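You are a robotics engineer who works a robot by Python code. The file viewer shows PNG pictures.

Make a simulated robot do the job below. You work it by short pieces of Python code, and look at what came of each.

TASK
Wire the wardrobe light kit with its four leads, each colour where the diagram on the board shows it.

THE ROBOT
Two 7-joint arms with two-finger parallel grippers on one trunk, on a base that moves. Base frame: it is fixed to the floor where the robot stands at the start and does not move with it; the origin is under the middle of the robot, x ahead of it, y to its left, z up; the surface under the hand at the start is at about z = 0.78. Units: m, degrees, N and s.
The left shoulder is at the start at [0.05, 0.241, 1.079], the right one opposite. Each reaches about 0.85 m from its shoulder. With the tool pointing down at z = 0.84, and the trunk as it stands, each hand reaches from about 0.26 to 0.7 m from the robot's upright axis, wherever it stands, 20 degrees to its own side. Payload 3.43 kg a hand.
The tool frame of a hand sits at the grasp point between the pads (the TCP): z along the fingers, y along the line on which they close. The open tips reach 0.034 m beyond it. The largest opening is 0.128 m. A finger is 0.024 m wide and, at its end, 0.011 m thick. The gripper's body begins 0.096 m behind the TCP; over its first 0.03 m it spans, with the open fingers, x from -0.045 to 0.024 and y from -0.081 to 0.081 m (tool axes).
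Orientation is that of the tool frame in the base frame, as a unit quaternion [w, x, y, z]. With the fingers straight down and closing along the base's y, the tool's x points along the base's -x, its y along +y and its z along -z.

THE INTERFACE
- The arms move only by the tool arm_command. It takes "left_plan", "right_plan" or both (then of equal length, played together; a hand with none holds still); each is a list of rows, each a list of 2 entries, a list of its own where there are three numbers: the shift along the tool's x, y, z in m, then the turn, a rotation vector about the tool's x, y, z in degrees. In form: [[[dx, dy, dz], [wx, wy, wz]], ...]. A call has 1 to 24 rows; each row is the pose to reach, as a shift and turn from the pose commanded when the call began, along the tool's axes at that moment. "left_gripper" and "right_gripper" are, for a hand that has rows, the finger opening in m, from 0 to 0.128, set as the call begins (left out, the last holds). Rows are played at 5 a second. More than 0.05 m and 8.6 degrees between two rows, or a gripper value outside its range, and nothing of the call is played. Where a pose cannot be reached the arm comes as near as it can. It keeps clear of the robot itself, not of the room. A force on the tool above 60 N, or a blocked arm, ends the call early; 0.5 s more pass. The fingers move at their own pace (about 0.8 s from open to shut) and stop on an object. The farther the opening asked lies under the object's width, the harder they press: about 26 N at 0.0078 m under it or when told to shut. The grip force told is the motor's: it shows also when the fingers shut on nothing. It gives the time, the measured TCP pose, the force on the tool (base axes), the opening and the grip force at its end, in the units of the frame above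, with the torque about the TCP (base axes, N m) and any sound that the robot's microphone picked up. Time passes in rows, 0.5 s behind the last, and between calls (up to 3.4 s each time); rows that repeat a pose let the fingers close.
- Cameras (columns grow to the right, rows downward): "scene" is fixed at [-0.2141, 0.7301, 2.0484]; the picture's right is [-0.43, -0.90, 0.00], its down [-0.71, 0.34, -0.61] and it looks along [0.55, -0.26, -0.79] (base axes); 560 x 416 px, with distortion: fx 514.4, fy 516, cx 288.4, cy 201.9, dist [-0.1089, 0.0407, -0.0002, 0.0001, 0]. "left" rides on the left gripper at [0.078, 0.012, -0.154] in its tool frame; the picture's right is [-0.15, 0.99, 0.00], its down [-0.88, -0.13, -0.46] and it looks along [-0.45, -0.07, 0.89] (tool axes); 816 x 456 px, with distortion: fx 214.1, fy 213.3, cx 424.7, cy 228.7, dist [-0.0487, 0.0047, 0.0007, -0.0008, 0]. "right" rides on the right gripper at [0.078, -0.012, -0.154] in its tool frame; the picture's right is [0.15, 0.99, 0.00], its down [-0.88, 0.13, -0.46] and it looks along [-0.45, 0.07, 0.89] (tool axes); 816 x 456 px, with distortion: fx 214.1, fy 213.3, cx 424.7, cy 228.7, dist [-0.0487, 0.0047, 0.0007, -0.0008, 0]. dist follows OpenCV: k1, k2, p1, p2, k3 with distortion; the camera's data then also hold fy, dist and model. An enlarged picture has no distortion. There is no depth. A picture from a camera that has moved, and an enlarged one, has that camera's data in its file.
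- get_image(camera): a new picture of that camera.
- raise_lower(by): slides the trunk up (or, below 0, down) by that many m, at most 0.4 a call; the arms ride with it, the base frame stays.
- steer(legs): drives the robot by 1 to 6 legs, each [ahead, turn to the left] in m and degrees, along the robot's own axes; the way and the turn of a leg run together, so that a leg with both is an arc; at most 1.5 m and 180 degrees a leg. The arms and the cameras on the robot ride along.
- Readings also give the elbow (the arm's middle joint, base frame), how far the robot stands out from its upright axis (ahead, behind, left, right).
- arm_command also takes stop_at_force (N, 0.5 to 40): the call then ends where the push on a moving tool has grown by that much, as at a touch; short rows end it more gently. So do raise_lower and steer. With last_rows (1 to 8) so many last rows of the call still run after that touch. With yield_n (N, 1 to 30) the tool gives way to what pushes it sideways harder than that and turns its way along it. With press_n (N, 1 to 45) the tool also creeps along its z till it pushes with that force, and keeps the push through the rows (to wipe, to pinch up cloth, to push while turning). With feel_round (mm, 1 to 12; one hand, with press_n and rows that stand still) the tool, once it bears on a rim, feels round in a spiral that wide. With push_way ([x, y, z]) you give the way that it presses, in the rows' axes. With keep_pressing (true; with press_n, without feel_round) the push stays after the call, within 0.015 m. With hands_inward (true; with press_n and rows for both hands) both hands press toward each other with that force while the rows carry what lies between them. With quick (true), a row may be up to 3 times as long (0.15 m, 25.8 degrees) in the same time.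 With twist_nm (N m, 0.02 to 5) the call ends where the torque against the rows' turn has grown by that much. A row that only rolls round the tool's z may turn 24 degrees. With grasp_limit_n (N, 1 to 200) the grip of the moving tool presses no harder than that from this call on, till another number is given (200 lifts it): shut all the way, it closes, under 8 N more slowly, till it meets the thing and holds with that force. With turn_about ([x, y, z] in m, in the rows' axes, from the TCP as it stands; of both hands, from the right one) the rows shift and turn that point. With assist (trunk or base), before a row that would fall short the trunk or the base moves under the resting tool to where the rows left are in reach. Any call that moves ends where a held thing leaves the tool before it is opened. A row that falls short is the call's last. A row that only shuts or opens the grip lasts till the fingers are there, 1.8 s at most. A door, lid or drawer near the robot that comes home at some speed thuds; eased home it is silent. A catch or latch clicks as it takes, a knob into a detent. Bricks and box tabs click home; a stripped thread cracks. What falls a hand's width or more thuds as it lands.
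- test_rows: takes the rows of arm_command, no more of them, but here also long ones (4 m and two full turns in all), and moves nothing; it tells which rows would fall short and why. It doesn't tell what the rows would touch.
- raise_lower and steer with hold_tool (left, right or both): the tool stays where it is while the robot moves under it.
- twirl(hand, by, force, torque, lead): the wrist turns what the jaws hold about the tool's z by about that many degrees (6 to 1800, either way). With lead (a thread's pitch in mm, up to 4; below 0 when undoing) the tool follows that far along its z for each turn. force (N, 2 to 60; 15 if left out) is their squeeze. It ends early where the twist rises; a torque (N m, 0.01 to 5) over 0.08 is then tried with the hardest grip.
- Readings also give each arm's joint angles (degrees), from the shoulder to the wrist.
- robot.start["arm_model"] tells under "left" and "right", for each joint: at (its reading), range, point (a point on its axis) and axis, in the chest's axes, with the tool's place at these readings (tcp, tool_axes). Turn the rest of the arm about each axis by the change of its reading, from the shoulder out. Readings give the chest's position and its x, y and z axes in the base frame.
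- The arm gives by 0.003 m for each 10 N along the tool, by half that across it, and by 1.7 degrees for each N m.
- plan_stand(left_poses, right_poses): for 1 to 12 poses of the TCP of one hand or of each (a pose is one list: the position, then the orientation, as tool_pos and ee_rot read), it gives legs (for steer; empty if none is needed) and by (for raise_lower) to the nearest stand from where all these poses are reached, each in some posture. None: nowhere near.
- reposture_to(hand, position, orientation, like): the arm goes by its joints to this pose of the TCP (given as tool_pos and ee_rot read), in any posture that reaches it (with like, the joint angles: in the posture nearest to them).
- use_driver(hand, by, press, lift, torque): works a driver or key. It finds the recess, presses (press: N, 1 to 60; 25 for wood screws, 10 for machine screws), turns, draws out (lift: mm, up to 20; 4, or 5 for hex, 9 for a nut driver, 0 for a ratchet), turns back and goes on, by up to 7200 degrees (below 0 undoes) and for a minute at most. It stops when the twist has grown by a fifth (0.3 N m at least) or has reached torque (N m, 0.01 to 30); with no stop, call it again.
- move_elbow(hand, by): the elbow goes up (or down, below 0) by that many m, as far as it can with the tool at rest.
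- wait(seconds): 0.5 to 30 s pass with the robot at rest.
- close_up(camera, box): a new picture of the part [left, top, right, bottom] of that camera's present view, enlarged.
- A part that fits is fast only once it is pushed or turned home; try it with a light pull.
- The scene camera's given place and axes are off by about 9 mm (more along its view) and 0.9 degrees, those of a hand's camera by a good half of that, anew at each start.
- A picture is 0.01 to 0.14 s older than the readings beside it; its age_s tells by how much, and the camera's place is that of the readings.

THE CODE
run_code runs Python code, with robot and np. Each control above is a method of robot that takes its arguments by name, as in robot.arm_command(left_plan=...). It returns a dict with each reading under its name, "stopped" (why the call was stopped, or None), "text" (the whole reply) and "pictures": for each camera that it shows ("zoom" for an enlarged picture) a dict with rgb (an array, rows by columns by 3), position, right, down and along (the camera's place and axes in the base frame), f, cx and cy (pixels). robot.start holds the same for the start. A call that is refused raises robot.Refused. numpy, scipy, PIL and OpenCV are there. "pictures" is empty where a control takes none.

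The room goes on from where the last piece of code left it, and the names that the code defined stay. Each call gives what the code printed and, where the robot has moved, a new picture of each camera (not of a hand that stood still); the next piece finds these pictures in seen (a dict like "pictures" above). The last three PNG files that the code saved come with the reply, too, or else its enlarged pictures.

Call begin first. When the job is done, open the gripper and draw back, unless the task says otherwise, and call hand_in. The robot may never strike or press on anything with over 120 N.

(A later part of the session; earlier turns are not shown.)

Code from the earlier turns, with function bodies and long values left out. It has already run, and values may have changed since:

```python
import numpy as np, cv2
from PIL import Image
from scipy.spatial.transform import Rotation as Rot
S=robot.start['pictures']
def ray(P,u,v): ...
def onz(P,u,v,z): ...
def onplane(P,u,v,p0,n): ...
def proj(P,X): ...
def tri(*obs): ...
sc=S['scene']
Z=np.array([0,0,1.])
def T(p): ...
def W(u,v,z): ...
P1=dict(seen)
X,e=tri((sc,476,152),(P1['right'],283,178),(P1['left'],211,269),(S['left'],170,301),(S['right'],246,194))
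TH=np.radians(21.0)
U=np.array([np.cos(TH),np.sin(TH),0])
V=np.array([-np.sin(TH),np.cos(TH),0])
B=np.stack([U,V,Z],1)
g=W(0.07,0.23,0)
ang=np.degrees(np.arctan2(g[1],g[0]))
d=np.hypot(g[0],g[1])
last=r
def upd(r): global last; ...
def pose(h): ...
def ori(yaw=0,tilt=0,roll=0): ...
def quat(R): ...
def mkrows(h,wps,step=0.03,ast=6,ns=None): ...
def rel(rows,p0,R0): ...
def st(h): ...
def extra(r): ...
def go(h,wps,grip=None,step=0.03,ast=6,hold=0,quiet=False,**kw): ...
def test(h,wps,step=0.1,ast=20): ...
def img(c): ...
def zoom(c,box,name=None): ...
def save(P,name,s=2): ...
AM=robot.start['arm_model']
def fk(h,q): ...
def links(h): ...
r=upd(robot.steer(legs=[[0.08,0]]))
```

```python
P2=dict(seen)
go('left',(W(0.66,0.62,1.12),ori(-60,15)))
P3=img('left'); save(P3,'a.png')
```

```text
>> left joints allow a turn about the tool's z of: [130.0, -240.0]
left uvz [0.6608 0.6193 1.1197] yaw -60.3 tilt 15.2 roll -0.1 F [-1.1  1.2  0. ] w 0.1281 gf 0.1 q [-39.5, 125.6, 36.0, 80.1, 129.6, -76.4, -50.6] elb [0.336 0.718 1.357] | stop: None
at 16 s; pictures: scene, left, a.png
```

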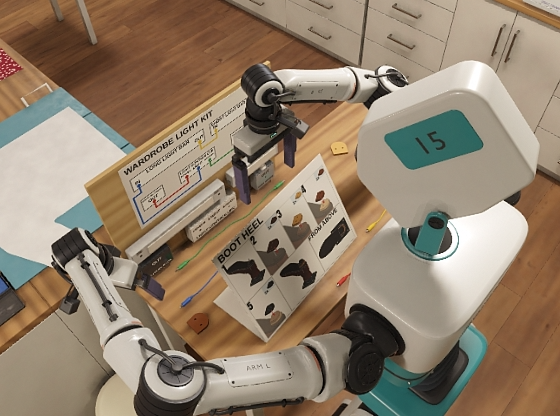

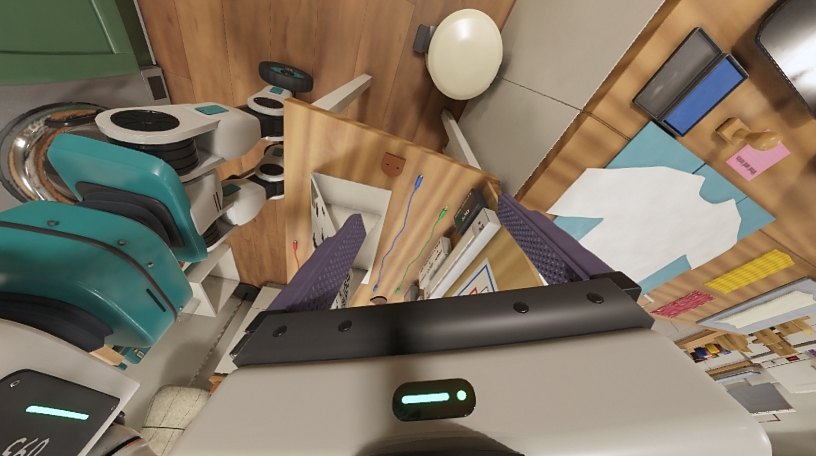

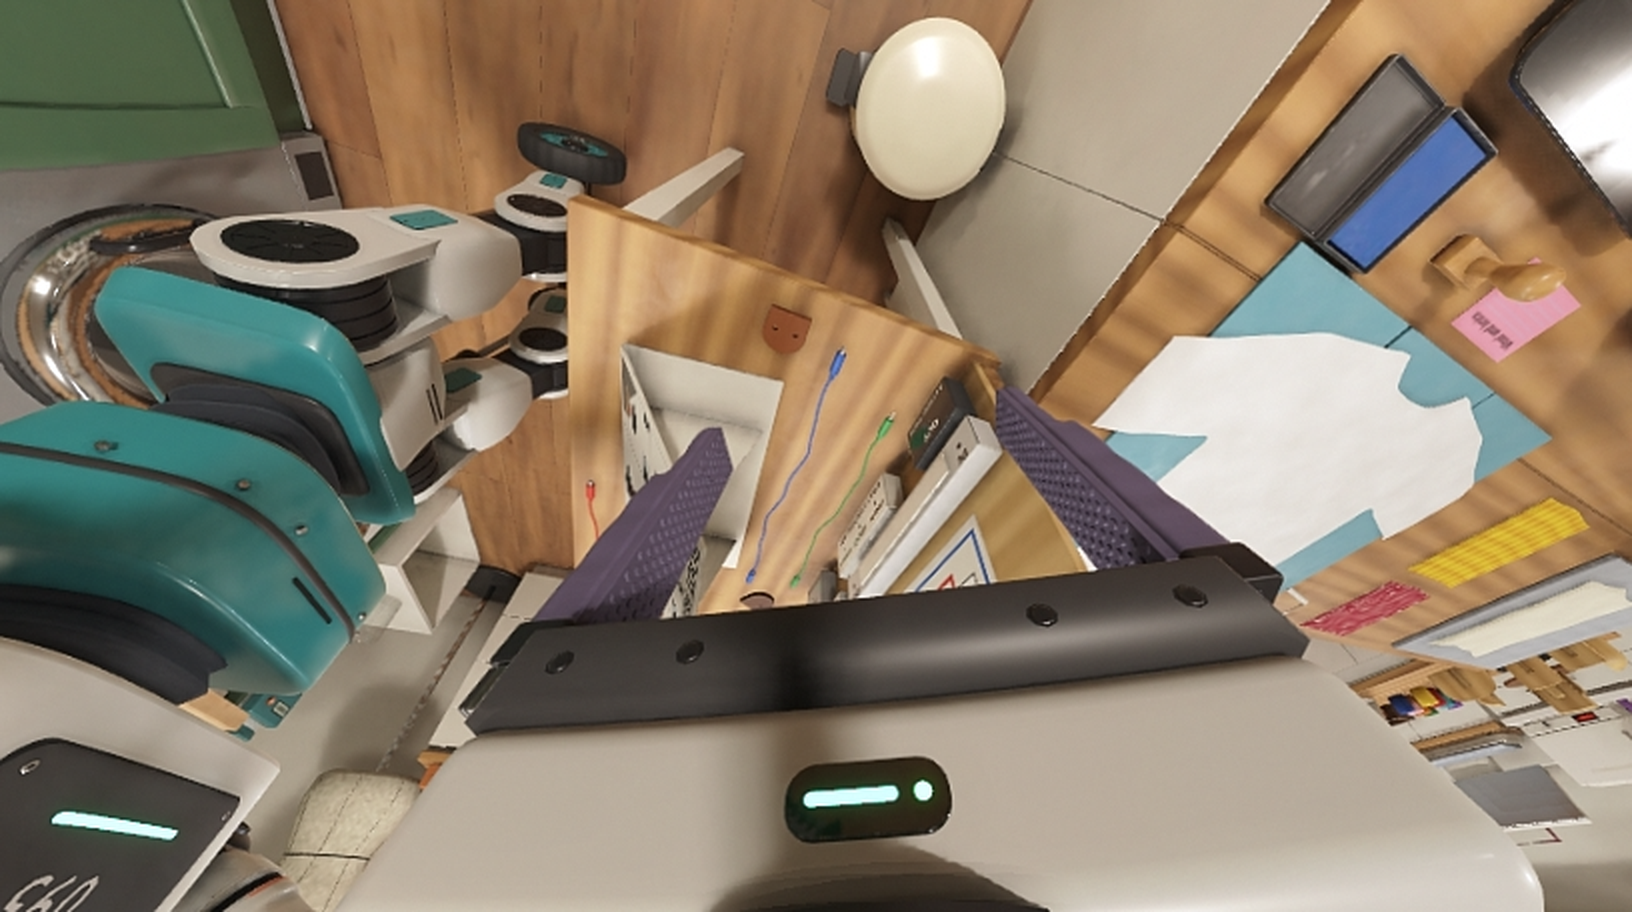

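```python
go('left',(W(0.72,0.52,1.12),ori(0,5)),grip=0.128)
go('right',(W(0.73,0.10,1.14),ori(0,5)),grip=0.128)
P4l=img('left'); save(P4l,'a.png'); P4r=img('right'); save(P4r,'b.png')
```

```text
>> left joints allow a turn about the tool's z of: [200.0, -140.0]
left uvz [0.72   0.5198 1.1211] yaw 0.2 tilt 4.8 roll 0.0 F [-0.1  0.4 -0.7] w 0.1281 gf 0.0 q [-52.6, 146.8, 48.1, 70.6, 123.0, -80.1, 24.7] elb [0.419 0.628 1.376] | stop: None
  >> right joints allow a turn about the tool's z of: [310.0, -30.0]
right uvz [0.728  0.099  1.1397] yaw 0.2 tilt 4.8 roll -0.1 F [-0.3 -0.3  0.3] w 0.1277 gf 0.1 q [107.5, 18.2, -91.9, 61.5, -80.2, 97.7, -136.5] elb [ 0.487 -0.091  1.313] | stop: None
at 20 s; pictures: scene, right, left, a.png, b.png
```

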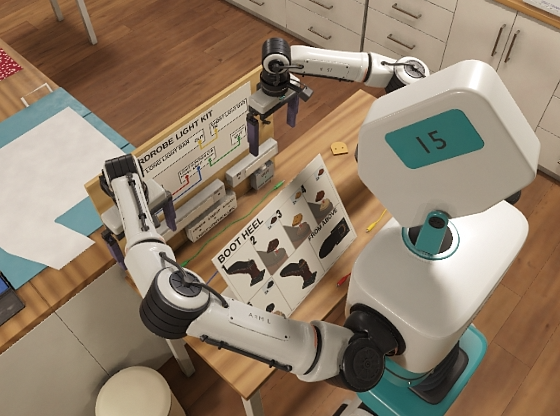

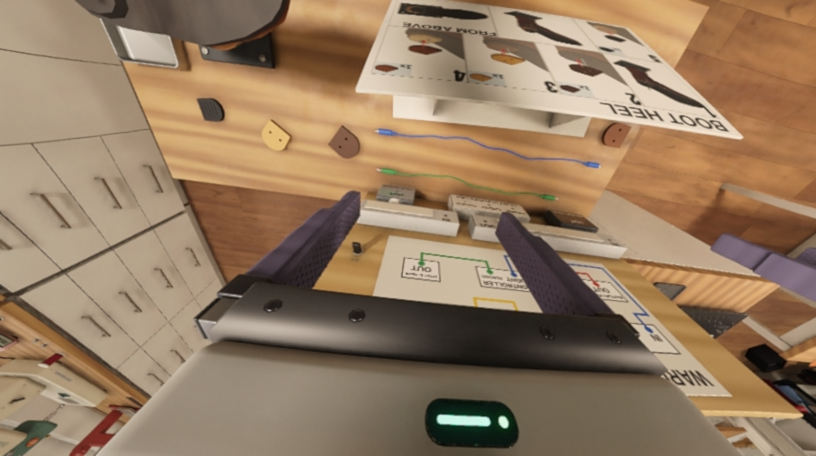

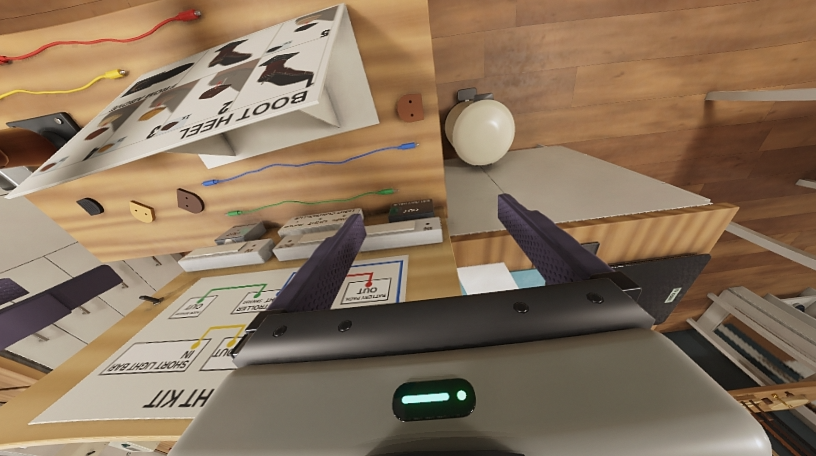

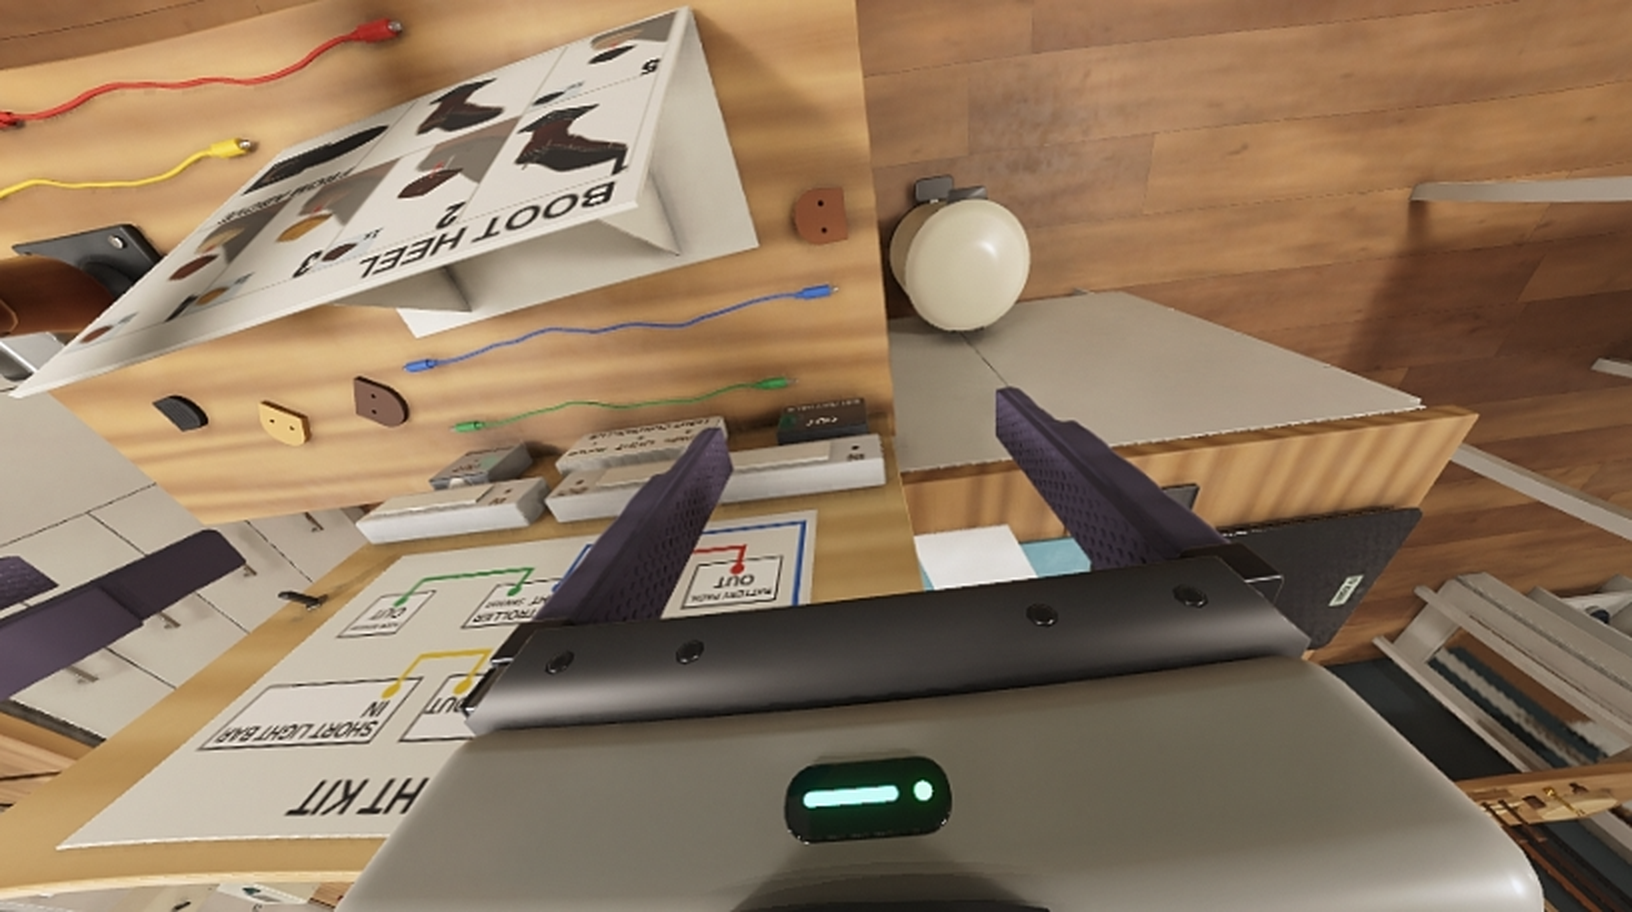

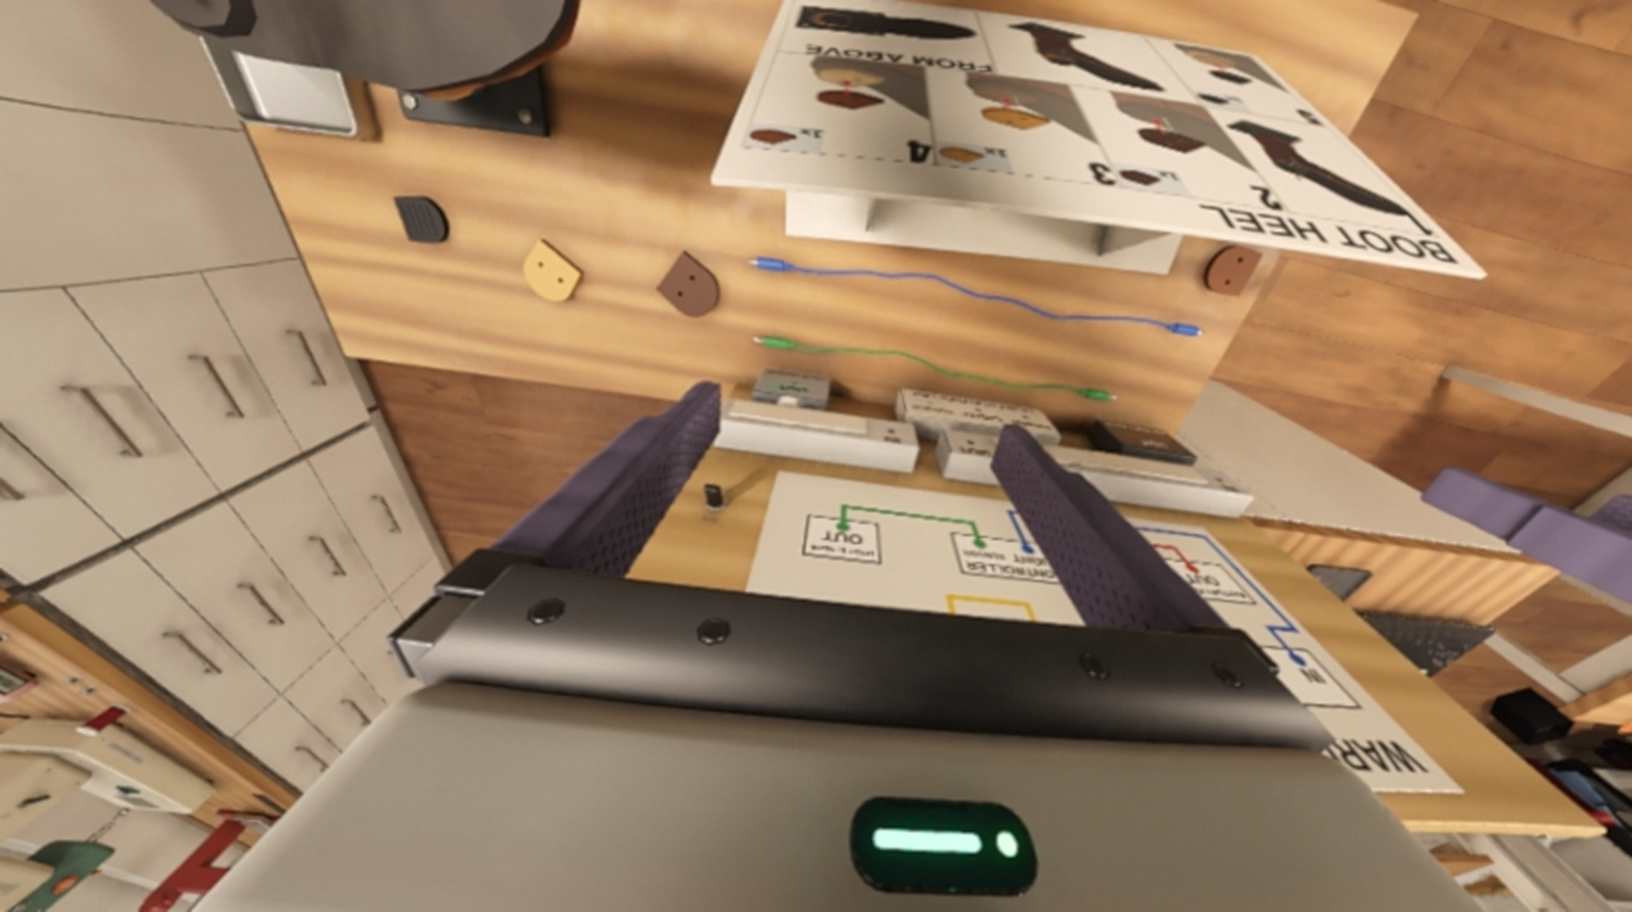

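```python
def t2(n,l,r_):
    X,e=tri((P4l,l[0]/2-.25,l[1]/2-.25),(P4r,r_[0]/2-.25,r_[1]/2-.25)); print(n,T(X),e); return X
t2('apexL',(637,206),(1484,275));t2('apexR',(8,395),(712,182))
t2('footL',(758,246),(1167,273));t2('footR',(415,337),(786,235))
t2('blueL',(816,292),(1186,330));t2('blueR',(420,366),(770,264))
t2('greenL',(773,383),(1097,395));t2('greenR',(468,427),(775,342))
t2('longIN',(855,448),(1208,476));t2('longOUT',(579,482),(971,442));t2('shortIN',(508,491),(892,431))
t2('switch',(290,596),(713,492));t2('diagIN',(738,568),(1191,568));t2('diag',(402,602),(843,526))
t2('heelbrown',(380,401),(689,286));t2('heelred',(820,215),(1230,270))
t2('boardTL',(1000,1000),(1605,832)) 
```

```text
apexL [0.6152 0.4385 1.0467] [0.0032, 0.0032]
apexR [0.6428 0.0178 1.0478] [0.0002, 0.0002]
footL [0.6563 0.4383 0.7861] [0.0034, 0.0034]
footR [0.6847 0.0194 0.7866] [0.0006, 0.0006]
blueL [0.7096 0.4891 0.7923] [0.0027, 0.0027]
blueR [0.7165 0.0047 0.7888] [0.0015, 0.0015]
greenL [0.8044 0.42   0.792 ] [0.0018, 0.0018]
greenR [0.8017 0.0157 0.7897] [0.0015, 0.0015]
longIN [0.8375 0.5101 0.9081] [0.0034, 0.0034]
longOUT [0.8302 0.2323 0.9194] [0.0014, 0.0014]
shortIN [0.8299 0.1526 0.9196] [0.0009, 0.0009]
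switch [0.84   0.0125 1.0348] [0.0003, 0.0003]
diagIN [0.8609 0.4132 1.0324] [0.0006, 0.0006]
diag [0.86   0.1119 1.0329] [0.0008, 0.0008]
heelbrown [ 0.7518 -0.0854  0.7842] [0.0, 0.0]
heelred [0.6389 0.5062 0.7885] [0.0023, 0.0023]
boardTL [0.8607 0.5469 1.2335] [0.0192, 0.0192]
at 20 s; pictures: none, as the robot has not moved
```

```python
Zs=zoom('scene',[230,25,350,135],'a.png')
Zs2=zoom('scene',[85,145,225,275],'b.png')
print(links('right'));print(links('left'))
def overlay(P,pts,name,s=1):
    im=cv2.resize(P['rgb'],None,fx=s,fy=s,interpolation=cv2.INTER_CUBIC).copy()
    for p in proj(P,pts): cv2.circle(im,(int((p[0]+.5)*s),int((p[1]+.5)*s)),3,(255,0,255),1)
    Image.fromarray(im).save(name)
p,R=pose('right')
pts=[p+R@np.array(a) for a in [(0,0,0),(0,0,-.236),(0.078,-0.012,-0.154)]+[(x,y,z) for x in(-.045,.024) for y in(-.081,.081) for z in(-.096,-.126)]]
overlay(Zs,pts,'a.png',2)
print(Zs['f'],np.linalg.norm(Zs['position']-p))
```

```text
[[ 0.1979  0.0518  1.2226]
 [ 0.1978 -0.0126  1.2226]
 [ 0.282  -0.0417  1.2492]
 [ 0.4846 -0.0908  1.3125]
 [ 0.5651 -0.0398  1.3353]
 [ 0.7088  0.0998  1.3742]
 [ 0.7132  0.0998  1.3194]
 [ 0.7277  0.0997  1.139 ]]
[[0.1985 0.4053 1.2226]
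 [0.1986 0.4697 1.2226]
 [0.2605 0.5207 1.2698]
 [0.4194 0.6271 1.3743]
 [0.5142 0.6025 1.3763]
 [0.6995 0.5194 1.3562]
 [0.7042 0.5194 1.3014]
 [0.7194 0.5193 1.121 ]]
1900.3 1.3055239637785283
at 20 s; pictures: b.png, a.png
```

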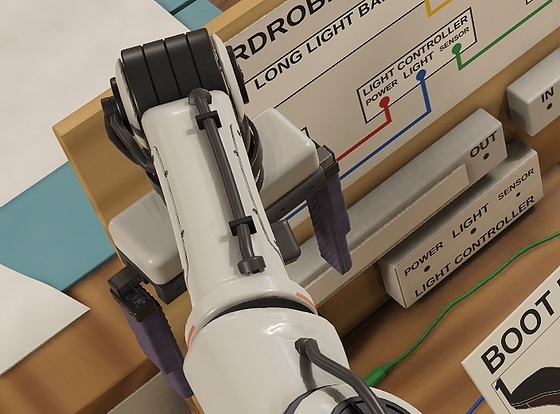

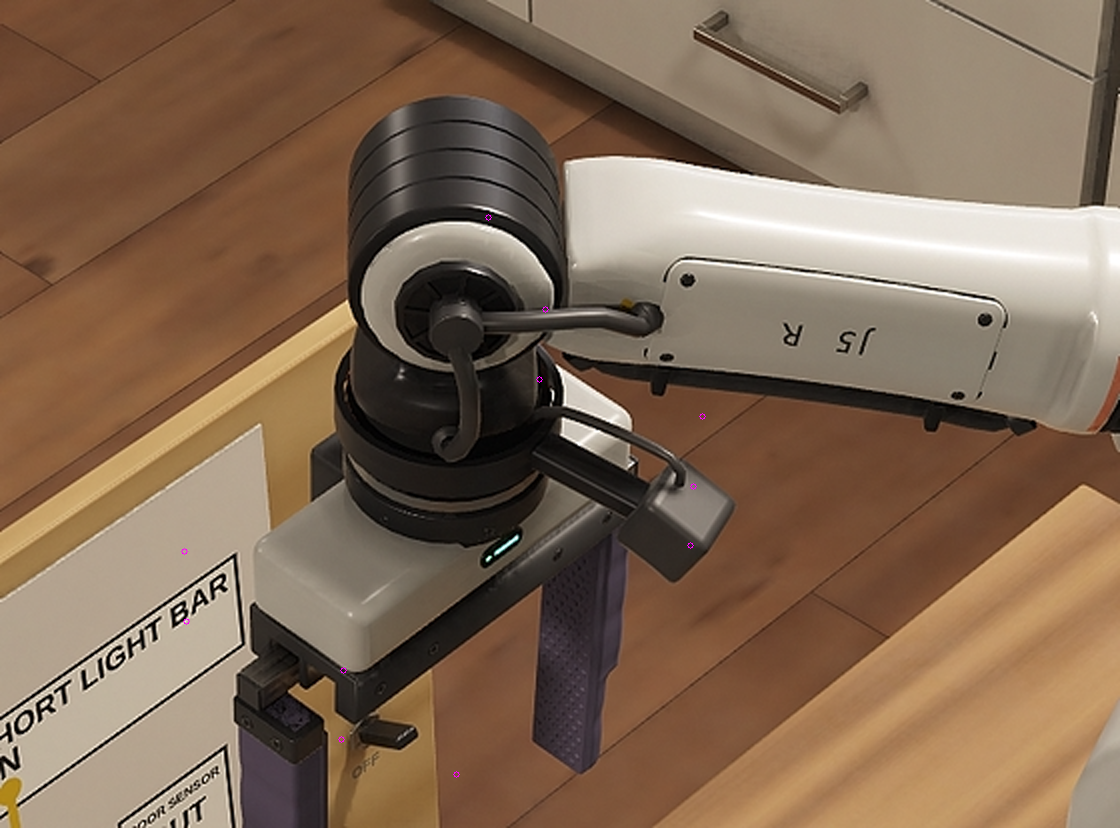

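```python
CA=np.array([0.615,0.4385,1.047]);CB=np.array([0.643,0.018,1.048]);CA0=np.array([0.472,0.428,0.785]);CB0=np.array([0.50,0.008,0.785])
ss=np.linspace(0,1,45)[:,None,None];tt=np.linspace(0,1,30)[None,:,None]
CARD=((CA*ss+CB*(1-ss))*tt+(CA0*ss+CB0*(1-ss))*(1-tt)).reshape(-1,3)
from scipy.spatial import cKDTree
CT=cKDTree(CARD)
def dbox(P,lo,hi):
    return np.linalg.norm(np.maximum(np.maximum(np.array(lo)-P,P-np.array(hi)),0),axis=1)
BOXES={'board':([0.86,-0.03,0.78],[0.885,0.56,1.235]),'bars':([0.825,0.0,0.895],[0.86,0.535,0.945]),'switch':([0.835,0.0,1.02],[0.86,0.025,1.05]),'boot':([0.52,-0.40,0.78],[0.68,-0.10,1.04])}
def toolpts(h,w):
    s=1 if h=='left' else -1; P=[]
    for x in(-.024,.024):
        for y in np.linspace(-1,1,5)*max(0.066,w/2+.018):
            for z in(-.096,-.14): P.append((x,y,z,0))
    for y in(-.03,.03):
        for z in(-.096,-.14):P.append((-.045,y,z,0))
    for z in(-.15,-.18,-.21,-.236):P.append((0,0,z,.04))
    P.append((.084,s*.012,-.166,.024));P.append((.055,s*.008,-.165,.012))
    for x in(-.012,.012):
        for y in(-1,1):
            for z in(.034,0,-.03,-.06,-.09):P.append((x,y*(w/2+.011+(.034-z)*.06),z,0))
    return np.array(P)
def clear(h,p=None,R=None,elbow=None,w=None):
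    if p is None: p,R=pose(h); elbow=last[h+'_elbow']
    if w is None: w=last[h+'_grip_width']
    P=toolpts(h,w); X=(p+P[:,:3]@R.T)@B; rad=P[:,3]; out={}
    out['card']=(CT.query(X)[0]-rad).min()
    for k,(lo,hi) in BOXES.items(): out[k]=(dbox(X,lo,hi)-rad).min()
    if elbow is not None:
        wr=T(p-0.236*R[:,2]); e=T(elbow); s=np.linspace(0,1,15)[:,None]; X=wr*(1-s)+e*s; rad=0.042+0.015*s[:,0]
        out['arm-card']=(CT.query(X)[0]-rad).min(); out['arm-boot']=(dbox(X,*BOXES['boot'])-rad).min()
    return {k:round(float(v),3) for k,v in out.items() if v<0.08}
go('right',(W(0.68,0.0,1.2),ori(0,5)))
print(clear('left',W(0.76,0.50,1.0),ori(0,5),w=0.1))
go('left',(W(0.76,0.50,1.0),ori(0,5)),grip=0.1); print(clear('left'))
PA=img('left'); ZA=zoom('left',[260,100,560,268],'a.png')
```

```text
>> right joints allow a turn about the tool's z of: [320.0, -30.0]
right uvz [0.6807 0.0013 1.1999] yaw -0.4 tilt 5.1 roll -0.0 F [-0.8 -0.6 -0.4] w 0.1277 gf 0.0 q [114.9, 35.6, -90.3, 75.8, -76.9, 104.6, -138.0] elb [ 0.438 -0.176  1.336] | stop: None
{'board': 0.064, 'bars': 0.055}
  >> left hand out of reach, approached as far as the arm can: row 4 (row 4: joint 1, 2 at its end (1 is at the shoulder); short by 0.018 m and 0.0 degrees)
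  >> left joints allow a turn about the tool's z of: [200.0, -140.0]
SHORT [0.76 0.5  1.  ]
left uvz [0.744  0.5084 1.0407] yaw 0.2 tilt 5.5 roll 0.1 F [-0.3 -0.6  0.4] w 0.1001 gf 0.1 q [-66.1, 146.8, 56.1, 68.3, 113.5, -74.9, 27.6] elb [0.45  0.624 1.319] | stop: None
{}
at 23 s; pictures: scene, right, left, a.png
```

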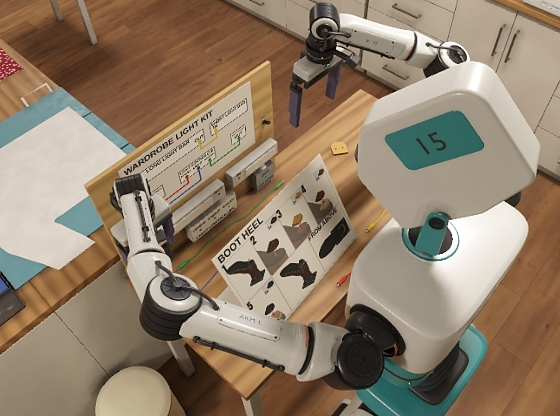

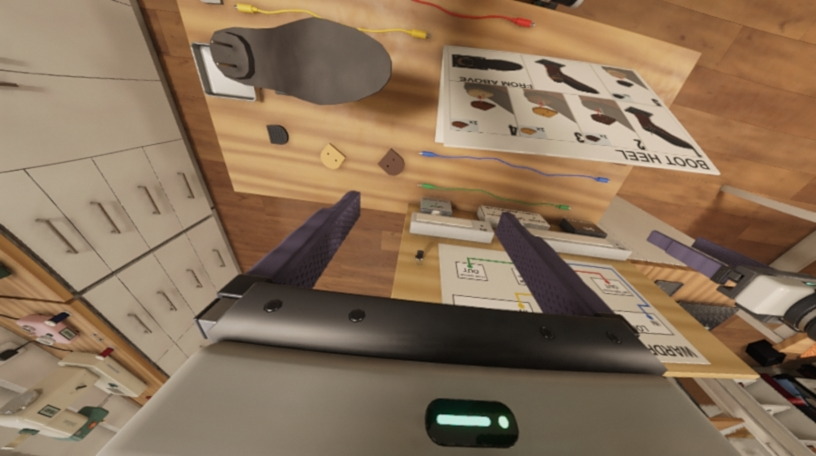

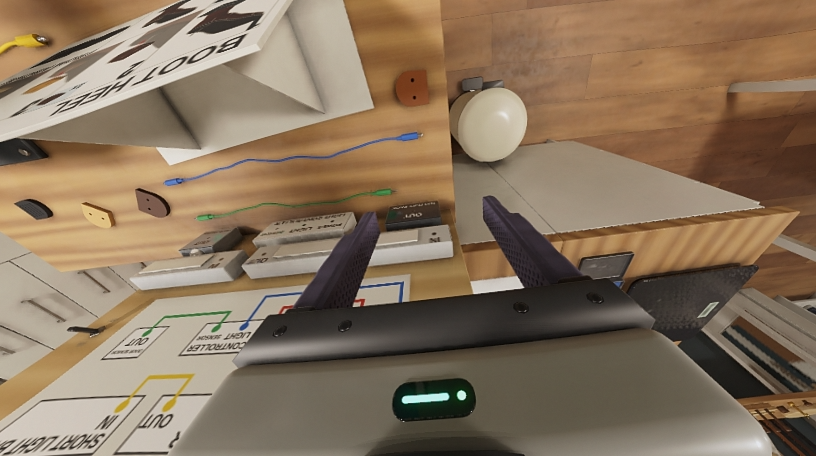

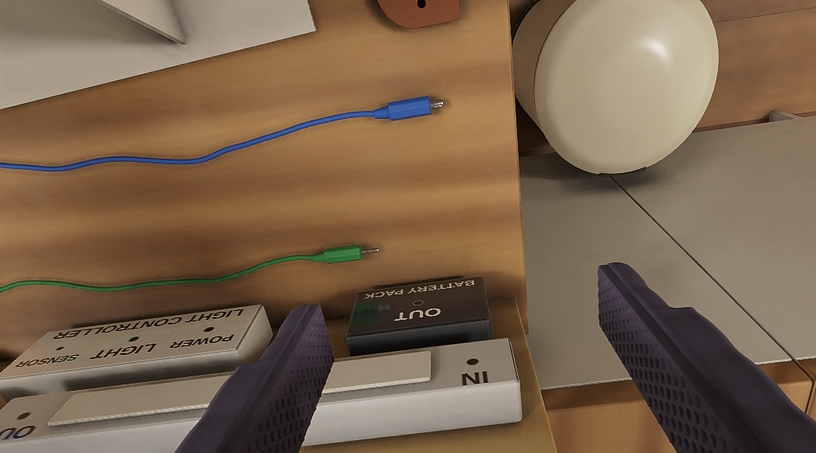

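```python
go('left',[(W(0.70,0.56,1.15),ori(0,5)),(W(0.50,0.74,1.22),ori(0,0))])
try:
    r=upd(robot.reposture_to(hand='left',position=W(0.50,0.74,1.22).tolist(),orientation=quat(ori(0,0)),like=[110,80,-90,100,100,-100,40])); extra(r); st('left')
except robot.Refused as e: print(e)
```

```text
>> left joints allow a turn about the tool's z of: [180.0, -180.0]
left uvz [0.5023 0.741  1.2199] yaw -0.0 tilt 0.3 roll -0.3 F [-0.2  0.3  0.1] w 0.1001 gf 0.0 q [-8.3, 107.9, 34.3, 87.2, 108.4, -114.8, 8.3] elb [0.231 0.76  1.321] | stop: None
left uvz [0.5013 0.7395 1.2212] yaw -0.0 tilt 0.3 roll -0.1 F [0.1 0.4 0.1] w 0.1001 gf 0.0 q [4.1, 136.5, -9.1, 87.9, 136.5, -89.1, -8.0] elb [0.202 0.685 1.446] | stop: None
at 28 s; pictures: scene, left
```

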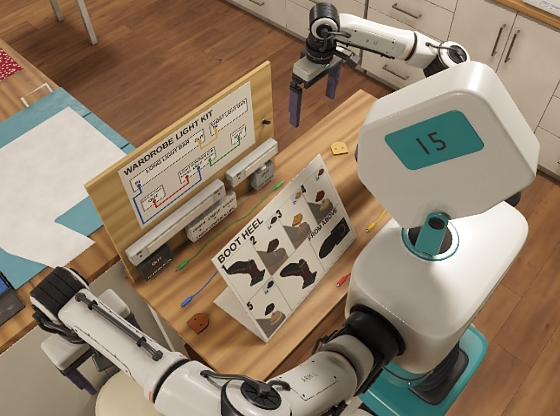

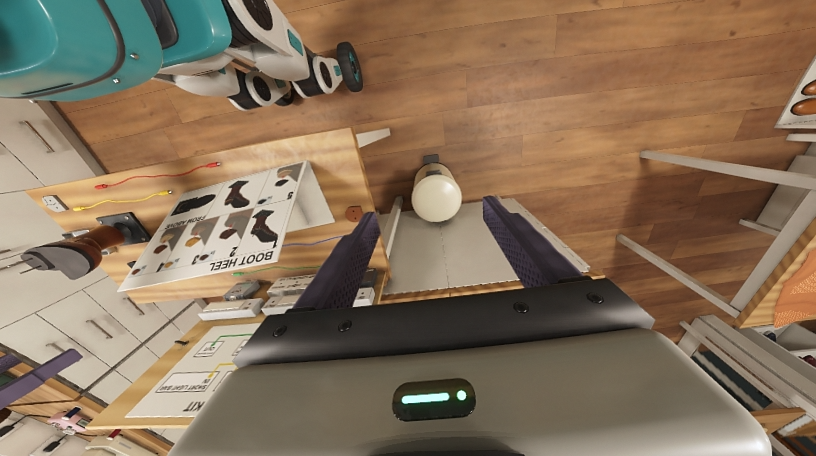

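```python
from scipy.optimize import least_squares
def ik(h,p,R,q0,chest=None,C=None,wq=1e-4):
    c=np.array(last['chest position']) if chest is None else chest; C=np.array(last['chest axes']).T if C is None else C
    pl=C.T@(p-c);Rl=C.T@R; rg=np.array(AM[h]['range']); q0=np.clip(np.array(q0,float),rg[:,0]+1,rg[:,1]-1)
    def f(q):
        _,t,Rt=fk(h,q); return np.r_[t-pl,0.3*Rot.from_matrix(Rt.T@Rl).as_rotvec(),wq*0.1*(q-q0)]
    s=least_squares(f,q0,bounds=(rg[:,0],rg[:,1])); pts,_,_=fk(h,s.x)
    return s.x.round(1),round(float(np.linalg.norm(s.fun[:6])),4),T(c+C@pts[3]).round(3)
for pos in [(0.55,0.62,1.18),(0.62,0.58,1.18),(0.6,0.65,1.15)]:
    for q0 in ([115,40,-90,76,100,-100,40],[110,50,-90,76,100,-100,40]):
        print(pos,ik('left',W(*pos),ori(0,5),q0))
```

```text
(0.55, 0.62, 1.18) (array([ 119.1,   72. ,  -88.4,  103.4,  103.6, -111.9,   34.3]), 0.0, array([0.301, 0.76 , 1.279]))
(0.55, 0.62, 1.18) (array([ 117.1,   72. ,  -86. ,  103.4,  103.2, -112.5,   34.4]), 0.0, array([0.303, 0.76 , 1.276]))
(0.62, 0.58, 1.18) (array([ 116.3,   58.4,  -90.8,   90.9,  101.8, -107.1,   34.3]), 0.0, array([0.362, 0.725, 1.302]))
(0.62, 0.58, 1.18) (array([ 114.8,   58.4,  -88.7,   90.9,  101.1, -107.9,   34.5]), 0.0, array([0.363, 0.725, 1.298]))
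(0.6, 0.65, 1.15) (array([ 114.8,   69. ,  -92. ,   92.8,   98.1, -106.1,   24.9]), 0.0, array([0.319, 0.753, 1.276]))
(0.6, 0.65, 1.15) (array([ 113. ,   69. ,  -89.6,   92.8,   97.5, -106.8,   25. ]), 0.0, array([0.32 , 0.753, 1.273]))
at 28 s; pictures: none, as the robot has not moved
```

```python
q,e,_=ik('left',W(0.53,0.70,1.2),ori(0,5),[115,72,-88,100,100,-108,34]);print(q,e)
try:
    r=upd(robot.reposture_to(hand='left',position=W(0.53,0.70,1.2).tolist(),orientation=quat(ori(0,5)),like=q.tolist())); extra(r); st('left')
except robot.Refused as e: print(e)
```

```text
[ 139.3   77.8 -107.3   95.6  102.1 -115.    19.1] 0.0
left uvz [0.5302 0.7017 1.2007] yaw -0.3 tilt 4.9 roll -0.1 F [-0.7 -0.9 -0.1] w 0.1001 gf 0.0 q [134.6, 78.0, -102.1, 95.2, 101.0, -115.9, 18.8] elb [0.263 0.772 1.281] | stop: None
at 33 s; pictures: scene, left
```

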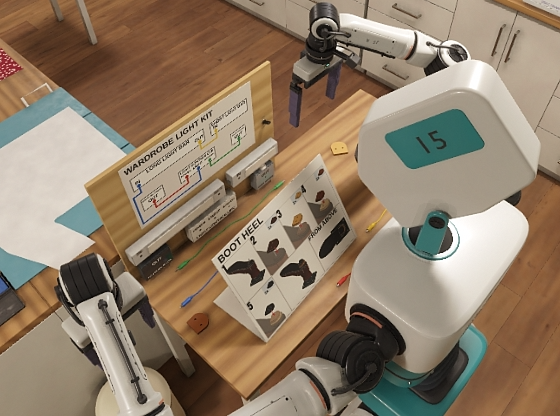

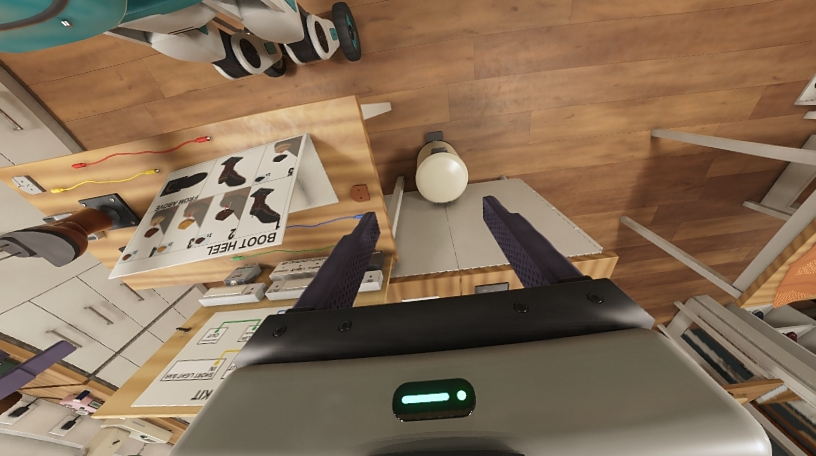

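```python
for n,p in dict(hip=(410,510),hip2=(350,360),thigh=(440,225),knee=(520,270),chest=(380,590)).items():
    print(n,[T(onplane(P3,p[0]/2,p[1]/2,W(0,v,0),V)).round(3) for v in(0.33,0.40)])
print(T(onz(P3,285,100,0.785)),T(onz(P3,287,280,0.785)))
```

```text
hip [array([0.362, 0.33 , 0.997]), array([0.406, 0.4  , 1.042])]
hip2 [array([0.196, 0.33 , 0.828]), array([0.27 , 0.4  , 0.903])]
thigh [array([0.058, 0.33 , 0.45 ]), array([0.156, 0.4  , 0.592])]
knee [array([0.219, 0.33 , 0.52 ]), array([0.289, 0.4  , 0.649])]
chest [array([0.386, 0.33 , 1.072]), array([0.426, 0.4  , 1.103])]
[0.4125 0.5611 0.785 ] [ 0.4001 -0.0625  0.785 ]
at 33 s; pictures: none, as the robot has not moved
```

```python
go('right',(W(0.62,-0.02,1.22),ori(0,5)),quiet=True)
r=upd(robot.steer(legs=[[0.06,0]])); extra(r); print(T(r['chest position']), r['robot x, y, heading'])
go('left',(W(0.72,0.55,1.12),ori(0,5)),grip=0.1); print(clear('left'))
go('left',(W(0.76,0.51,1.0),ori(0,5))); print(clear('left'))
VL=[]
def view(h,L,box=None):
    P=img(h); P['pose']=pose(h); 
    Zm=zoom(h,box or [220,90,628,318]); Zm['pose']=pose(h)
    L.append((P,Zm)); return P,Zm
P,Zm=view('left',VL); save(Zm,'a.png',1.5)
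```

```text
[0.2093 0.2294 1.2221] [0.1113, 0.2894, 20.9]
  >> left joints allow a turn about the tool's z of: [200.0, -140.0]
left uvz [0.7203 0.5508 1.1203] yaw -0.2 tilt 4.8 roll 0.1 F [-0.9 -0.6 -0.1] w 0.1001 gf 0.0 q [119.8, 51.5, -109.1, 87.3, 105.2, -91.6, 33.5] elb [0.439 0.703 1.318] | stop: None
{}
  >> left joints allow a turn about the tool's z of: [210.0, -140.0]
left uvz [0.7622 0.5106 0.999 ] yaw 0.5 tilt 5.1 roll 0.1 F [ 0.3 -0.6  0.3] w 0.1001 gf 0.0 q [106.9, 43.4, -113.6, 83.2, 100.5, -75.7, 37.2] elb [0.487 0.668 1.283] | stop: None
{'board': 0.061, 'bars': 0.052}
at 39 s; pictures: scene, right, left, a.png
```

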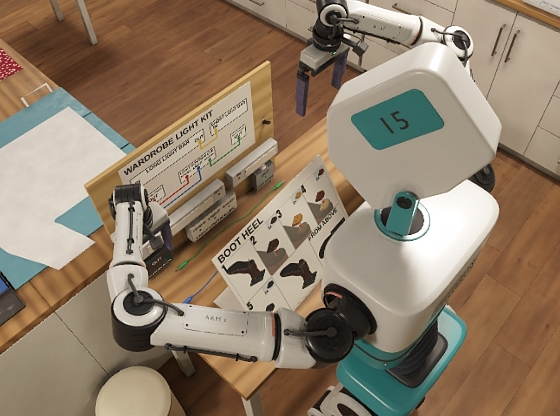

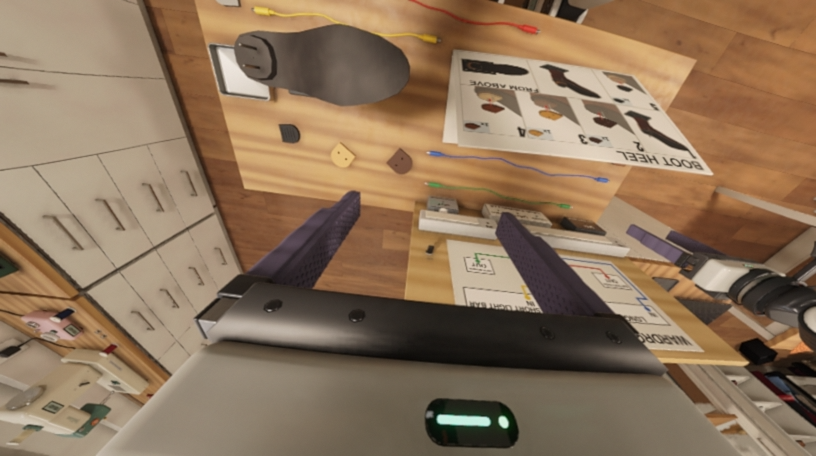

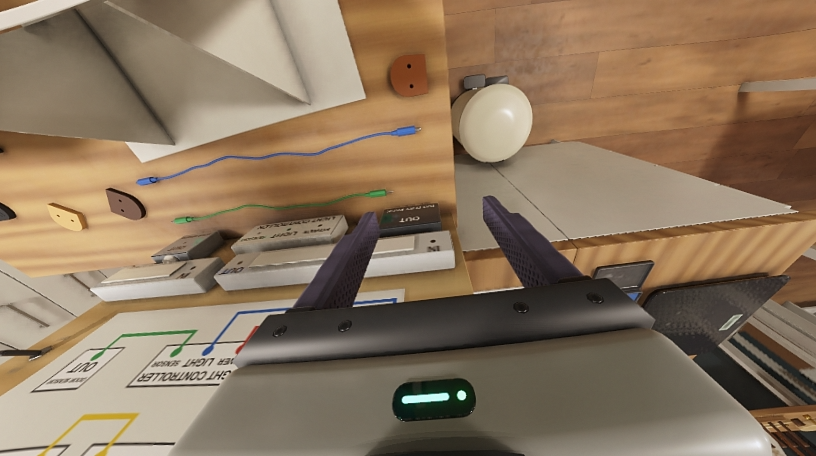

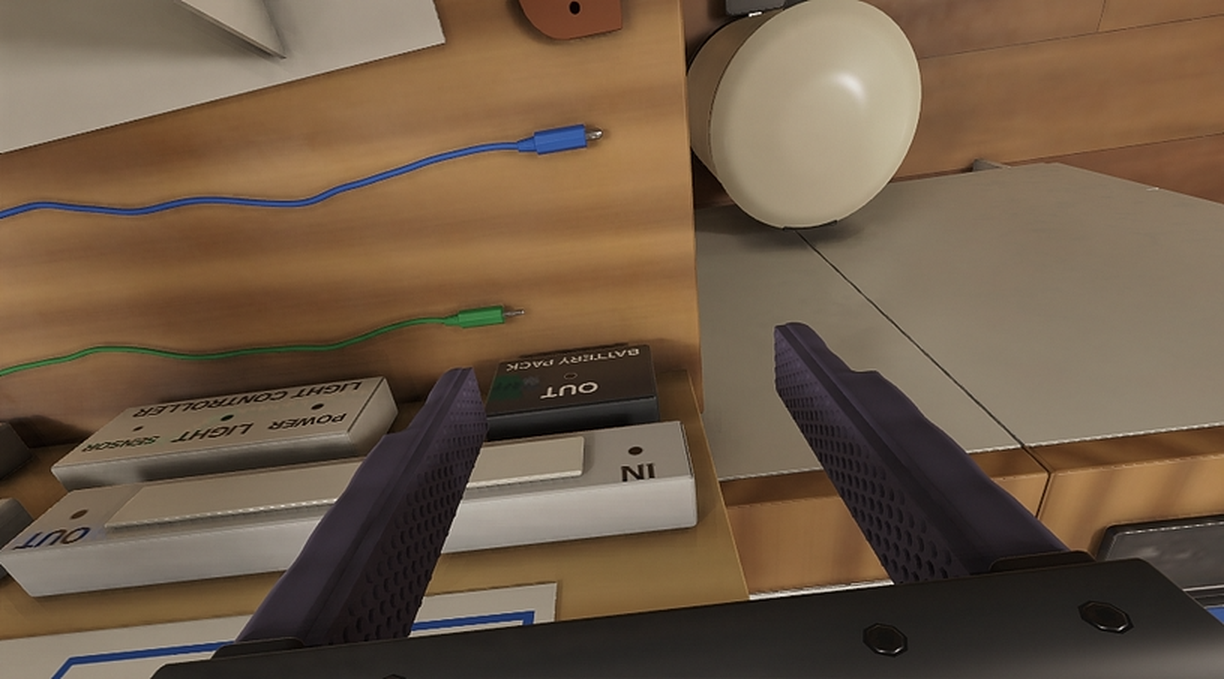

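```python
def pathclear(h,wps,w=None):
    if isinstance(wps,tuple): wps=[wps]
    rows,_=mkrows(h,wps,0.01,3); m={}
    for p,R in rows:
        for k,v in clear(h,p,R,w=w).items(): m[k]=min(m.get(k,9),v)
    return m
def sgo(h,wps,lim=0.015,**kw):
    m=pathclear(h,wps,w=max(kw.get('grip') or 0,last[h+'_grip_width']))
    if m and min(m.values())<lim: raise Exception('too close %s'%m)
    r=go(h,wps,**kw); print('   path',m,'now',clear(h)); return r
for i,(pos,o) in enumerate([((0.76,0.52,0.89),(0,8,0)),((0.74,0.55,0.92),(-40,20,0)),((0.72,0.56,0.95),(-80,20,0)),((0.75,0.54,0.95),(0,0,-20)),((0.74,0.51,0.96),(45,0,0)),((0.73,0.51,0.96),(90,0,0))]):
    sgo('left',(W(*pos),ori(*o)),quiet=True,hold=1); st('left')
    P,Zm=view('left',VL)
im=np.vstack([np.hstack([VL[i+j][1]['rgb'] for j in(0,1)]) for i in(1,3,5)]); Image.fromarray(im).save('a.png')
```

```text
path {'board': 0.062, 'bars': 0.048, 'card': 0.077} now {'card': 0.077, 'board': 0.07, 'bars': 0.054}
left uvz [0.7591 0.5193 0.8905] yaw -0.1 tilt 7.9 roll -0.1 F [ 0.9 -0.8 -0.2] w 0.1001 gf 0.2 q [94.6, 44.5, -116.0, 83.8, 90.7, -61.4, 39.7] elb [0.494 0.674 1.234] | stop: None
   path {'board': 0.067, 'bars': 0.055} now {'board': 0.067, 'bars': 0.055}
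left uvz [0.74   0.5504 0.9207] yaw -40.1 tilt 20.5 roll -0.1 F [ 0.6 -0.7  0.6] w 0.1001 gf 0.0 q [96.6, 61.8, -113.5, 93.9, 95.9, -52.0, -10.7] elb [0.423 0.735 1.234] | stop: None
   path {'board': 0.065, 'bars': 0.041} now {'board': 0.077, 'bars': 0.044}
left uvz [0.7191 0.5595 0.9508] yaw -79.8 tilt 19.8 roll 0.1 F [-0.2 -0.7 -0.4] w 0.1001 gf 0.1 q [93.6, 61.1, -105.3, 84.0, 111.0, -68.1, -62.8] elb [0.428 0.733 1.231] | stop: None
   path {'board': 0.065, 'bars': 0.043} now {'board': 0.062, 'bars': 0.061}
left uvz [0.7523 0.5393 0.9493] yaw -0.0 tilt -0.3 roll -20.0 F [-0.9 -0.1 -0.2] w 0.1001 gf 0.0 q [94.4, 50.7, -109.3, 71.4, 118.1, -70.5, 13.4] elb [0.468 0.698 1.245] | stop: None
   path {'board': 0.055, 'bars': 0.033, 'card': 0.076} now {'card': 0.075, 'board': 0.057, 'bars': 0.035}
left uvz [0.7383 0.5098 0.9608] yaw 45.2 tilt 0.2 roll -0.1 F [ 0.1 -0.  -0.1] w 0.1001 gf 0.1 q [105.2, 42.1, -120.0, 83.5, 103.9, -71.9, 81.4] elb [0.492 0.666 1.288] | stop: None
   path {'card': 0.067, 'board': 0.054, 'bars': 0.03} now {'card': 0.067, 'board': 0.062, 'bars': 0.034}
left uvz [0.7296 0.5102 0.9592] yaw 89.8 tilt -0.1 roll -0.1 F [ 0.   0.3 -0.1] w 0.1001 gf 0.1 q [107.7, 42.3, -124.0, 85.8, 105.7, -69.6, 126.8] elb [0.49  0.662 1.292] | stop: None
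at 53 s; pictures: scene, left, a.png
```

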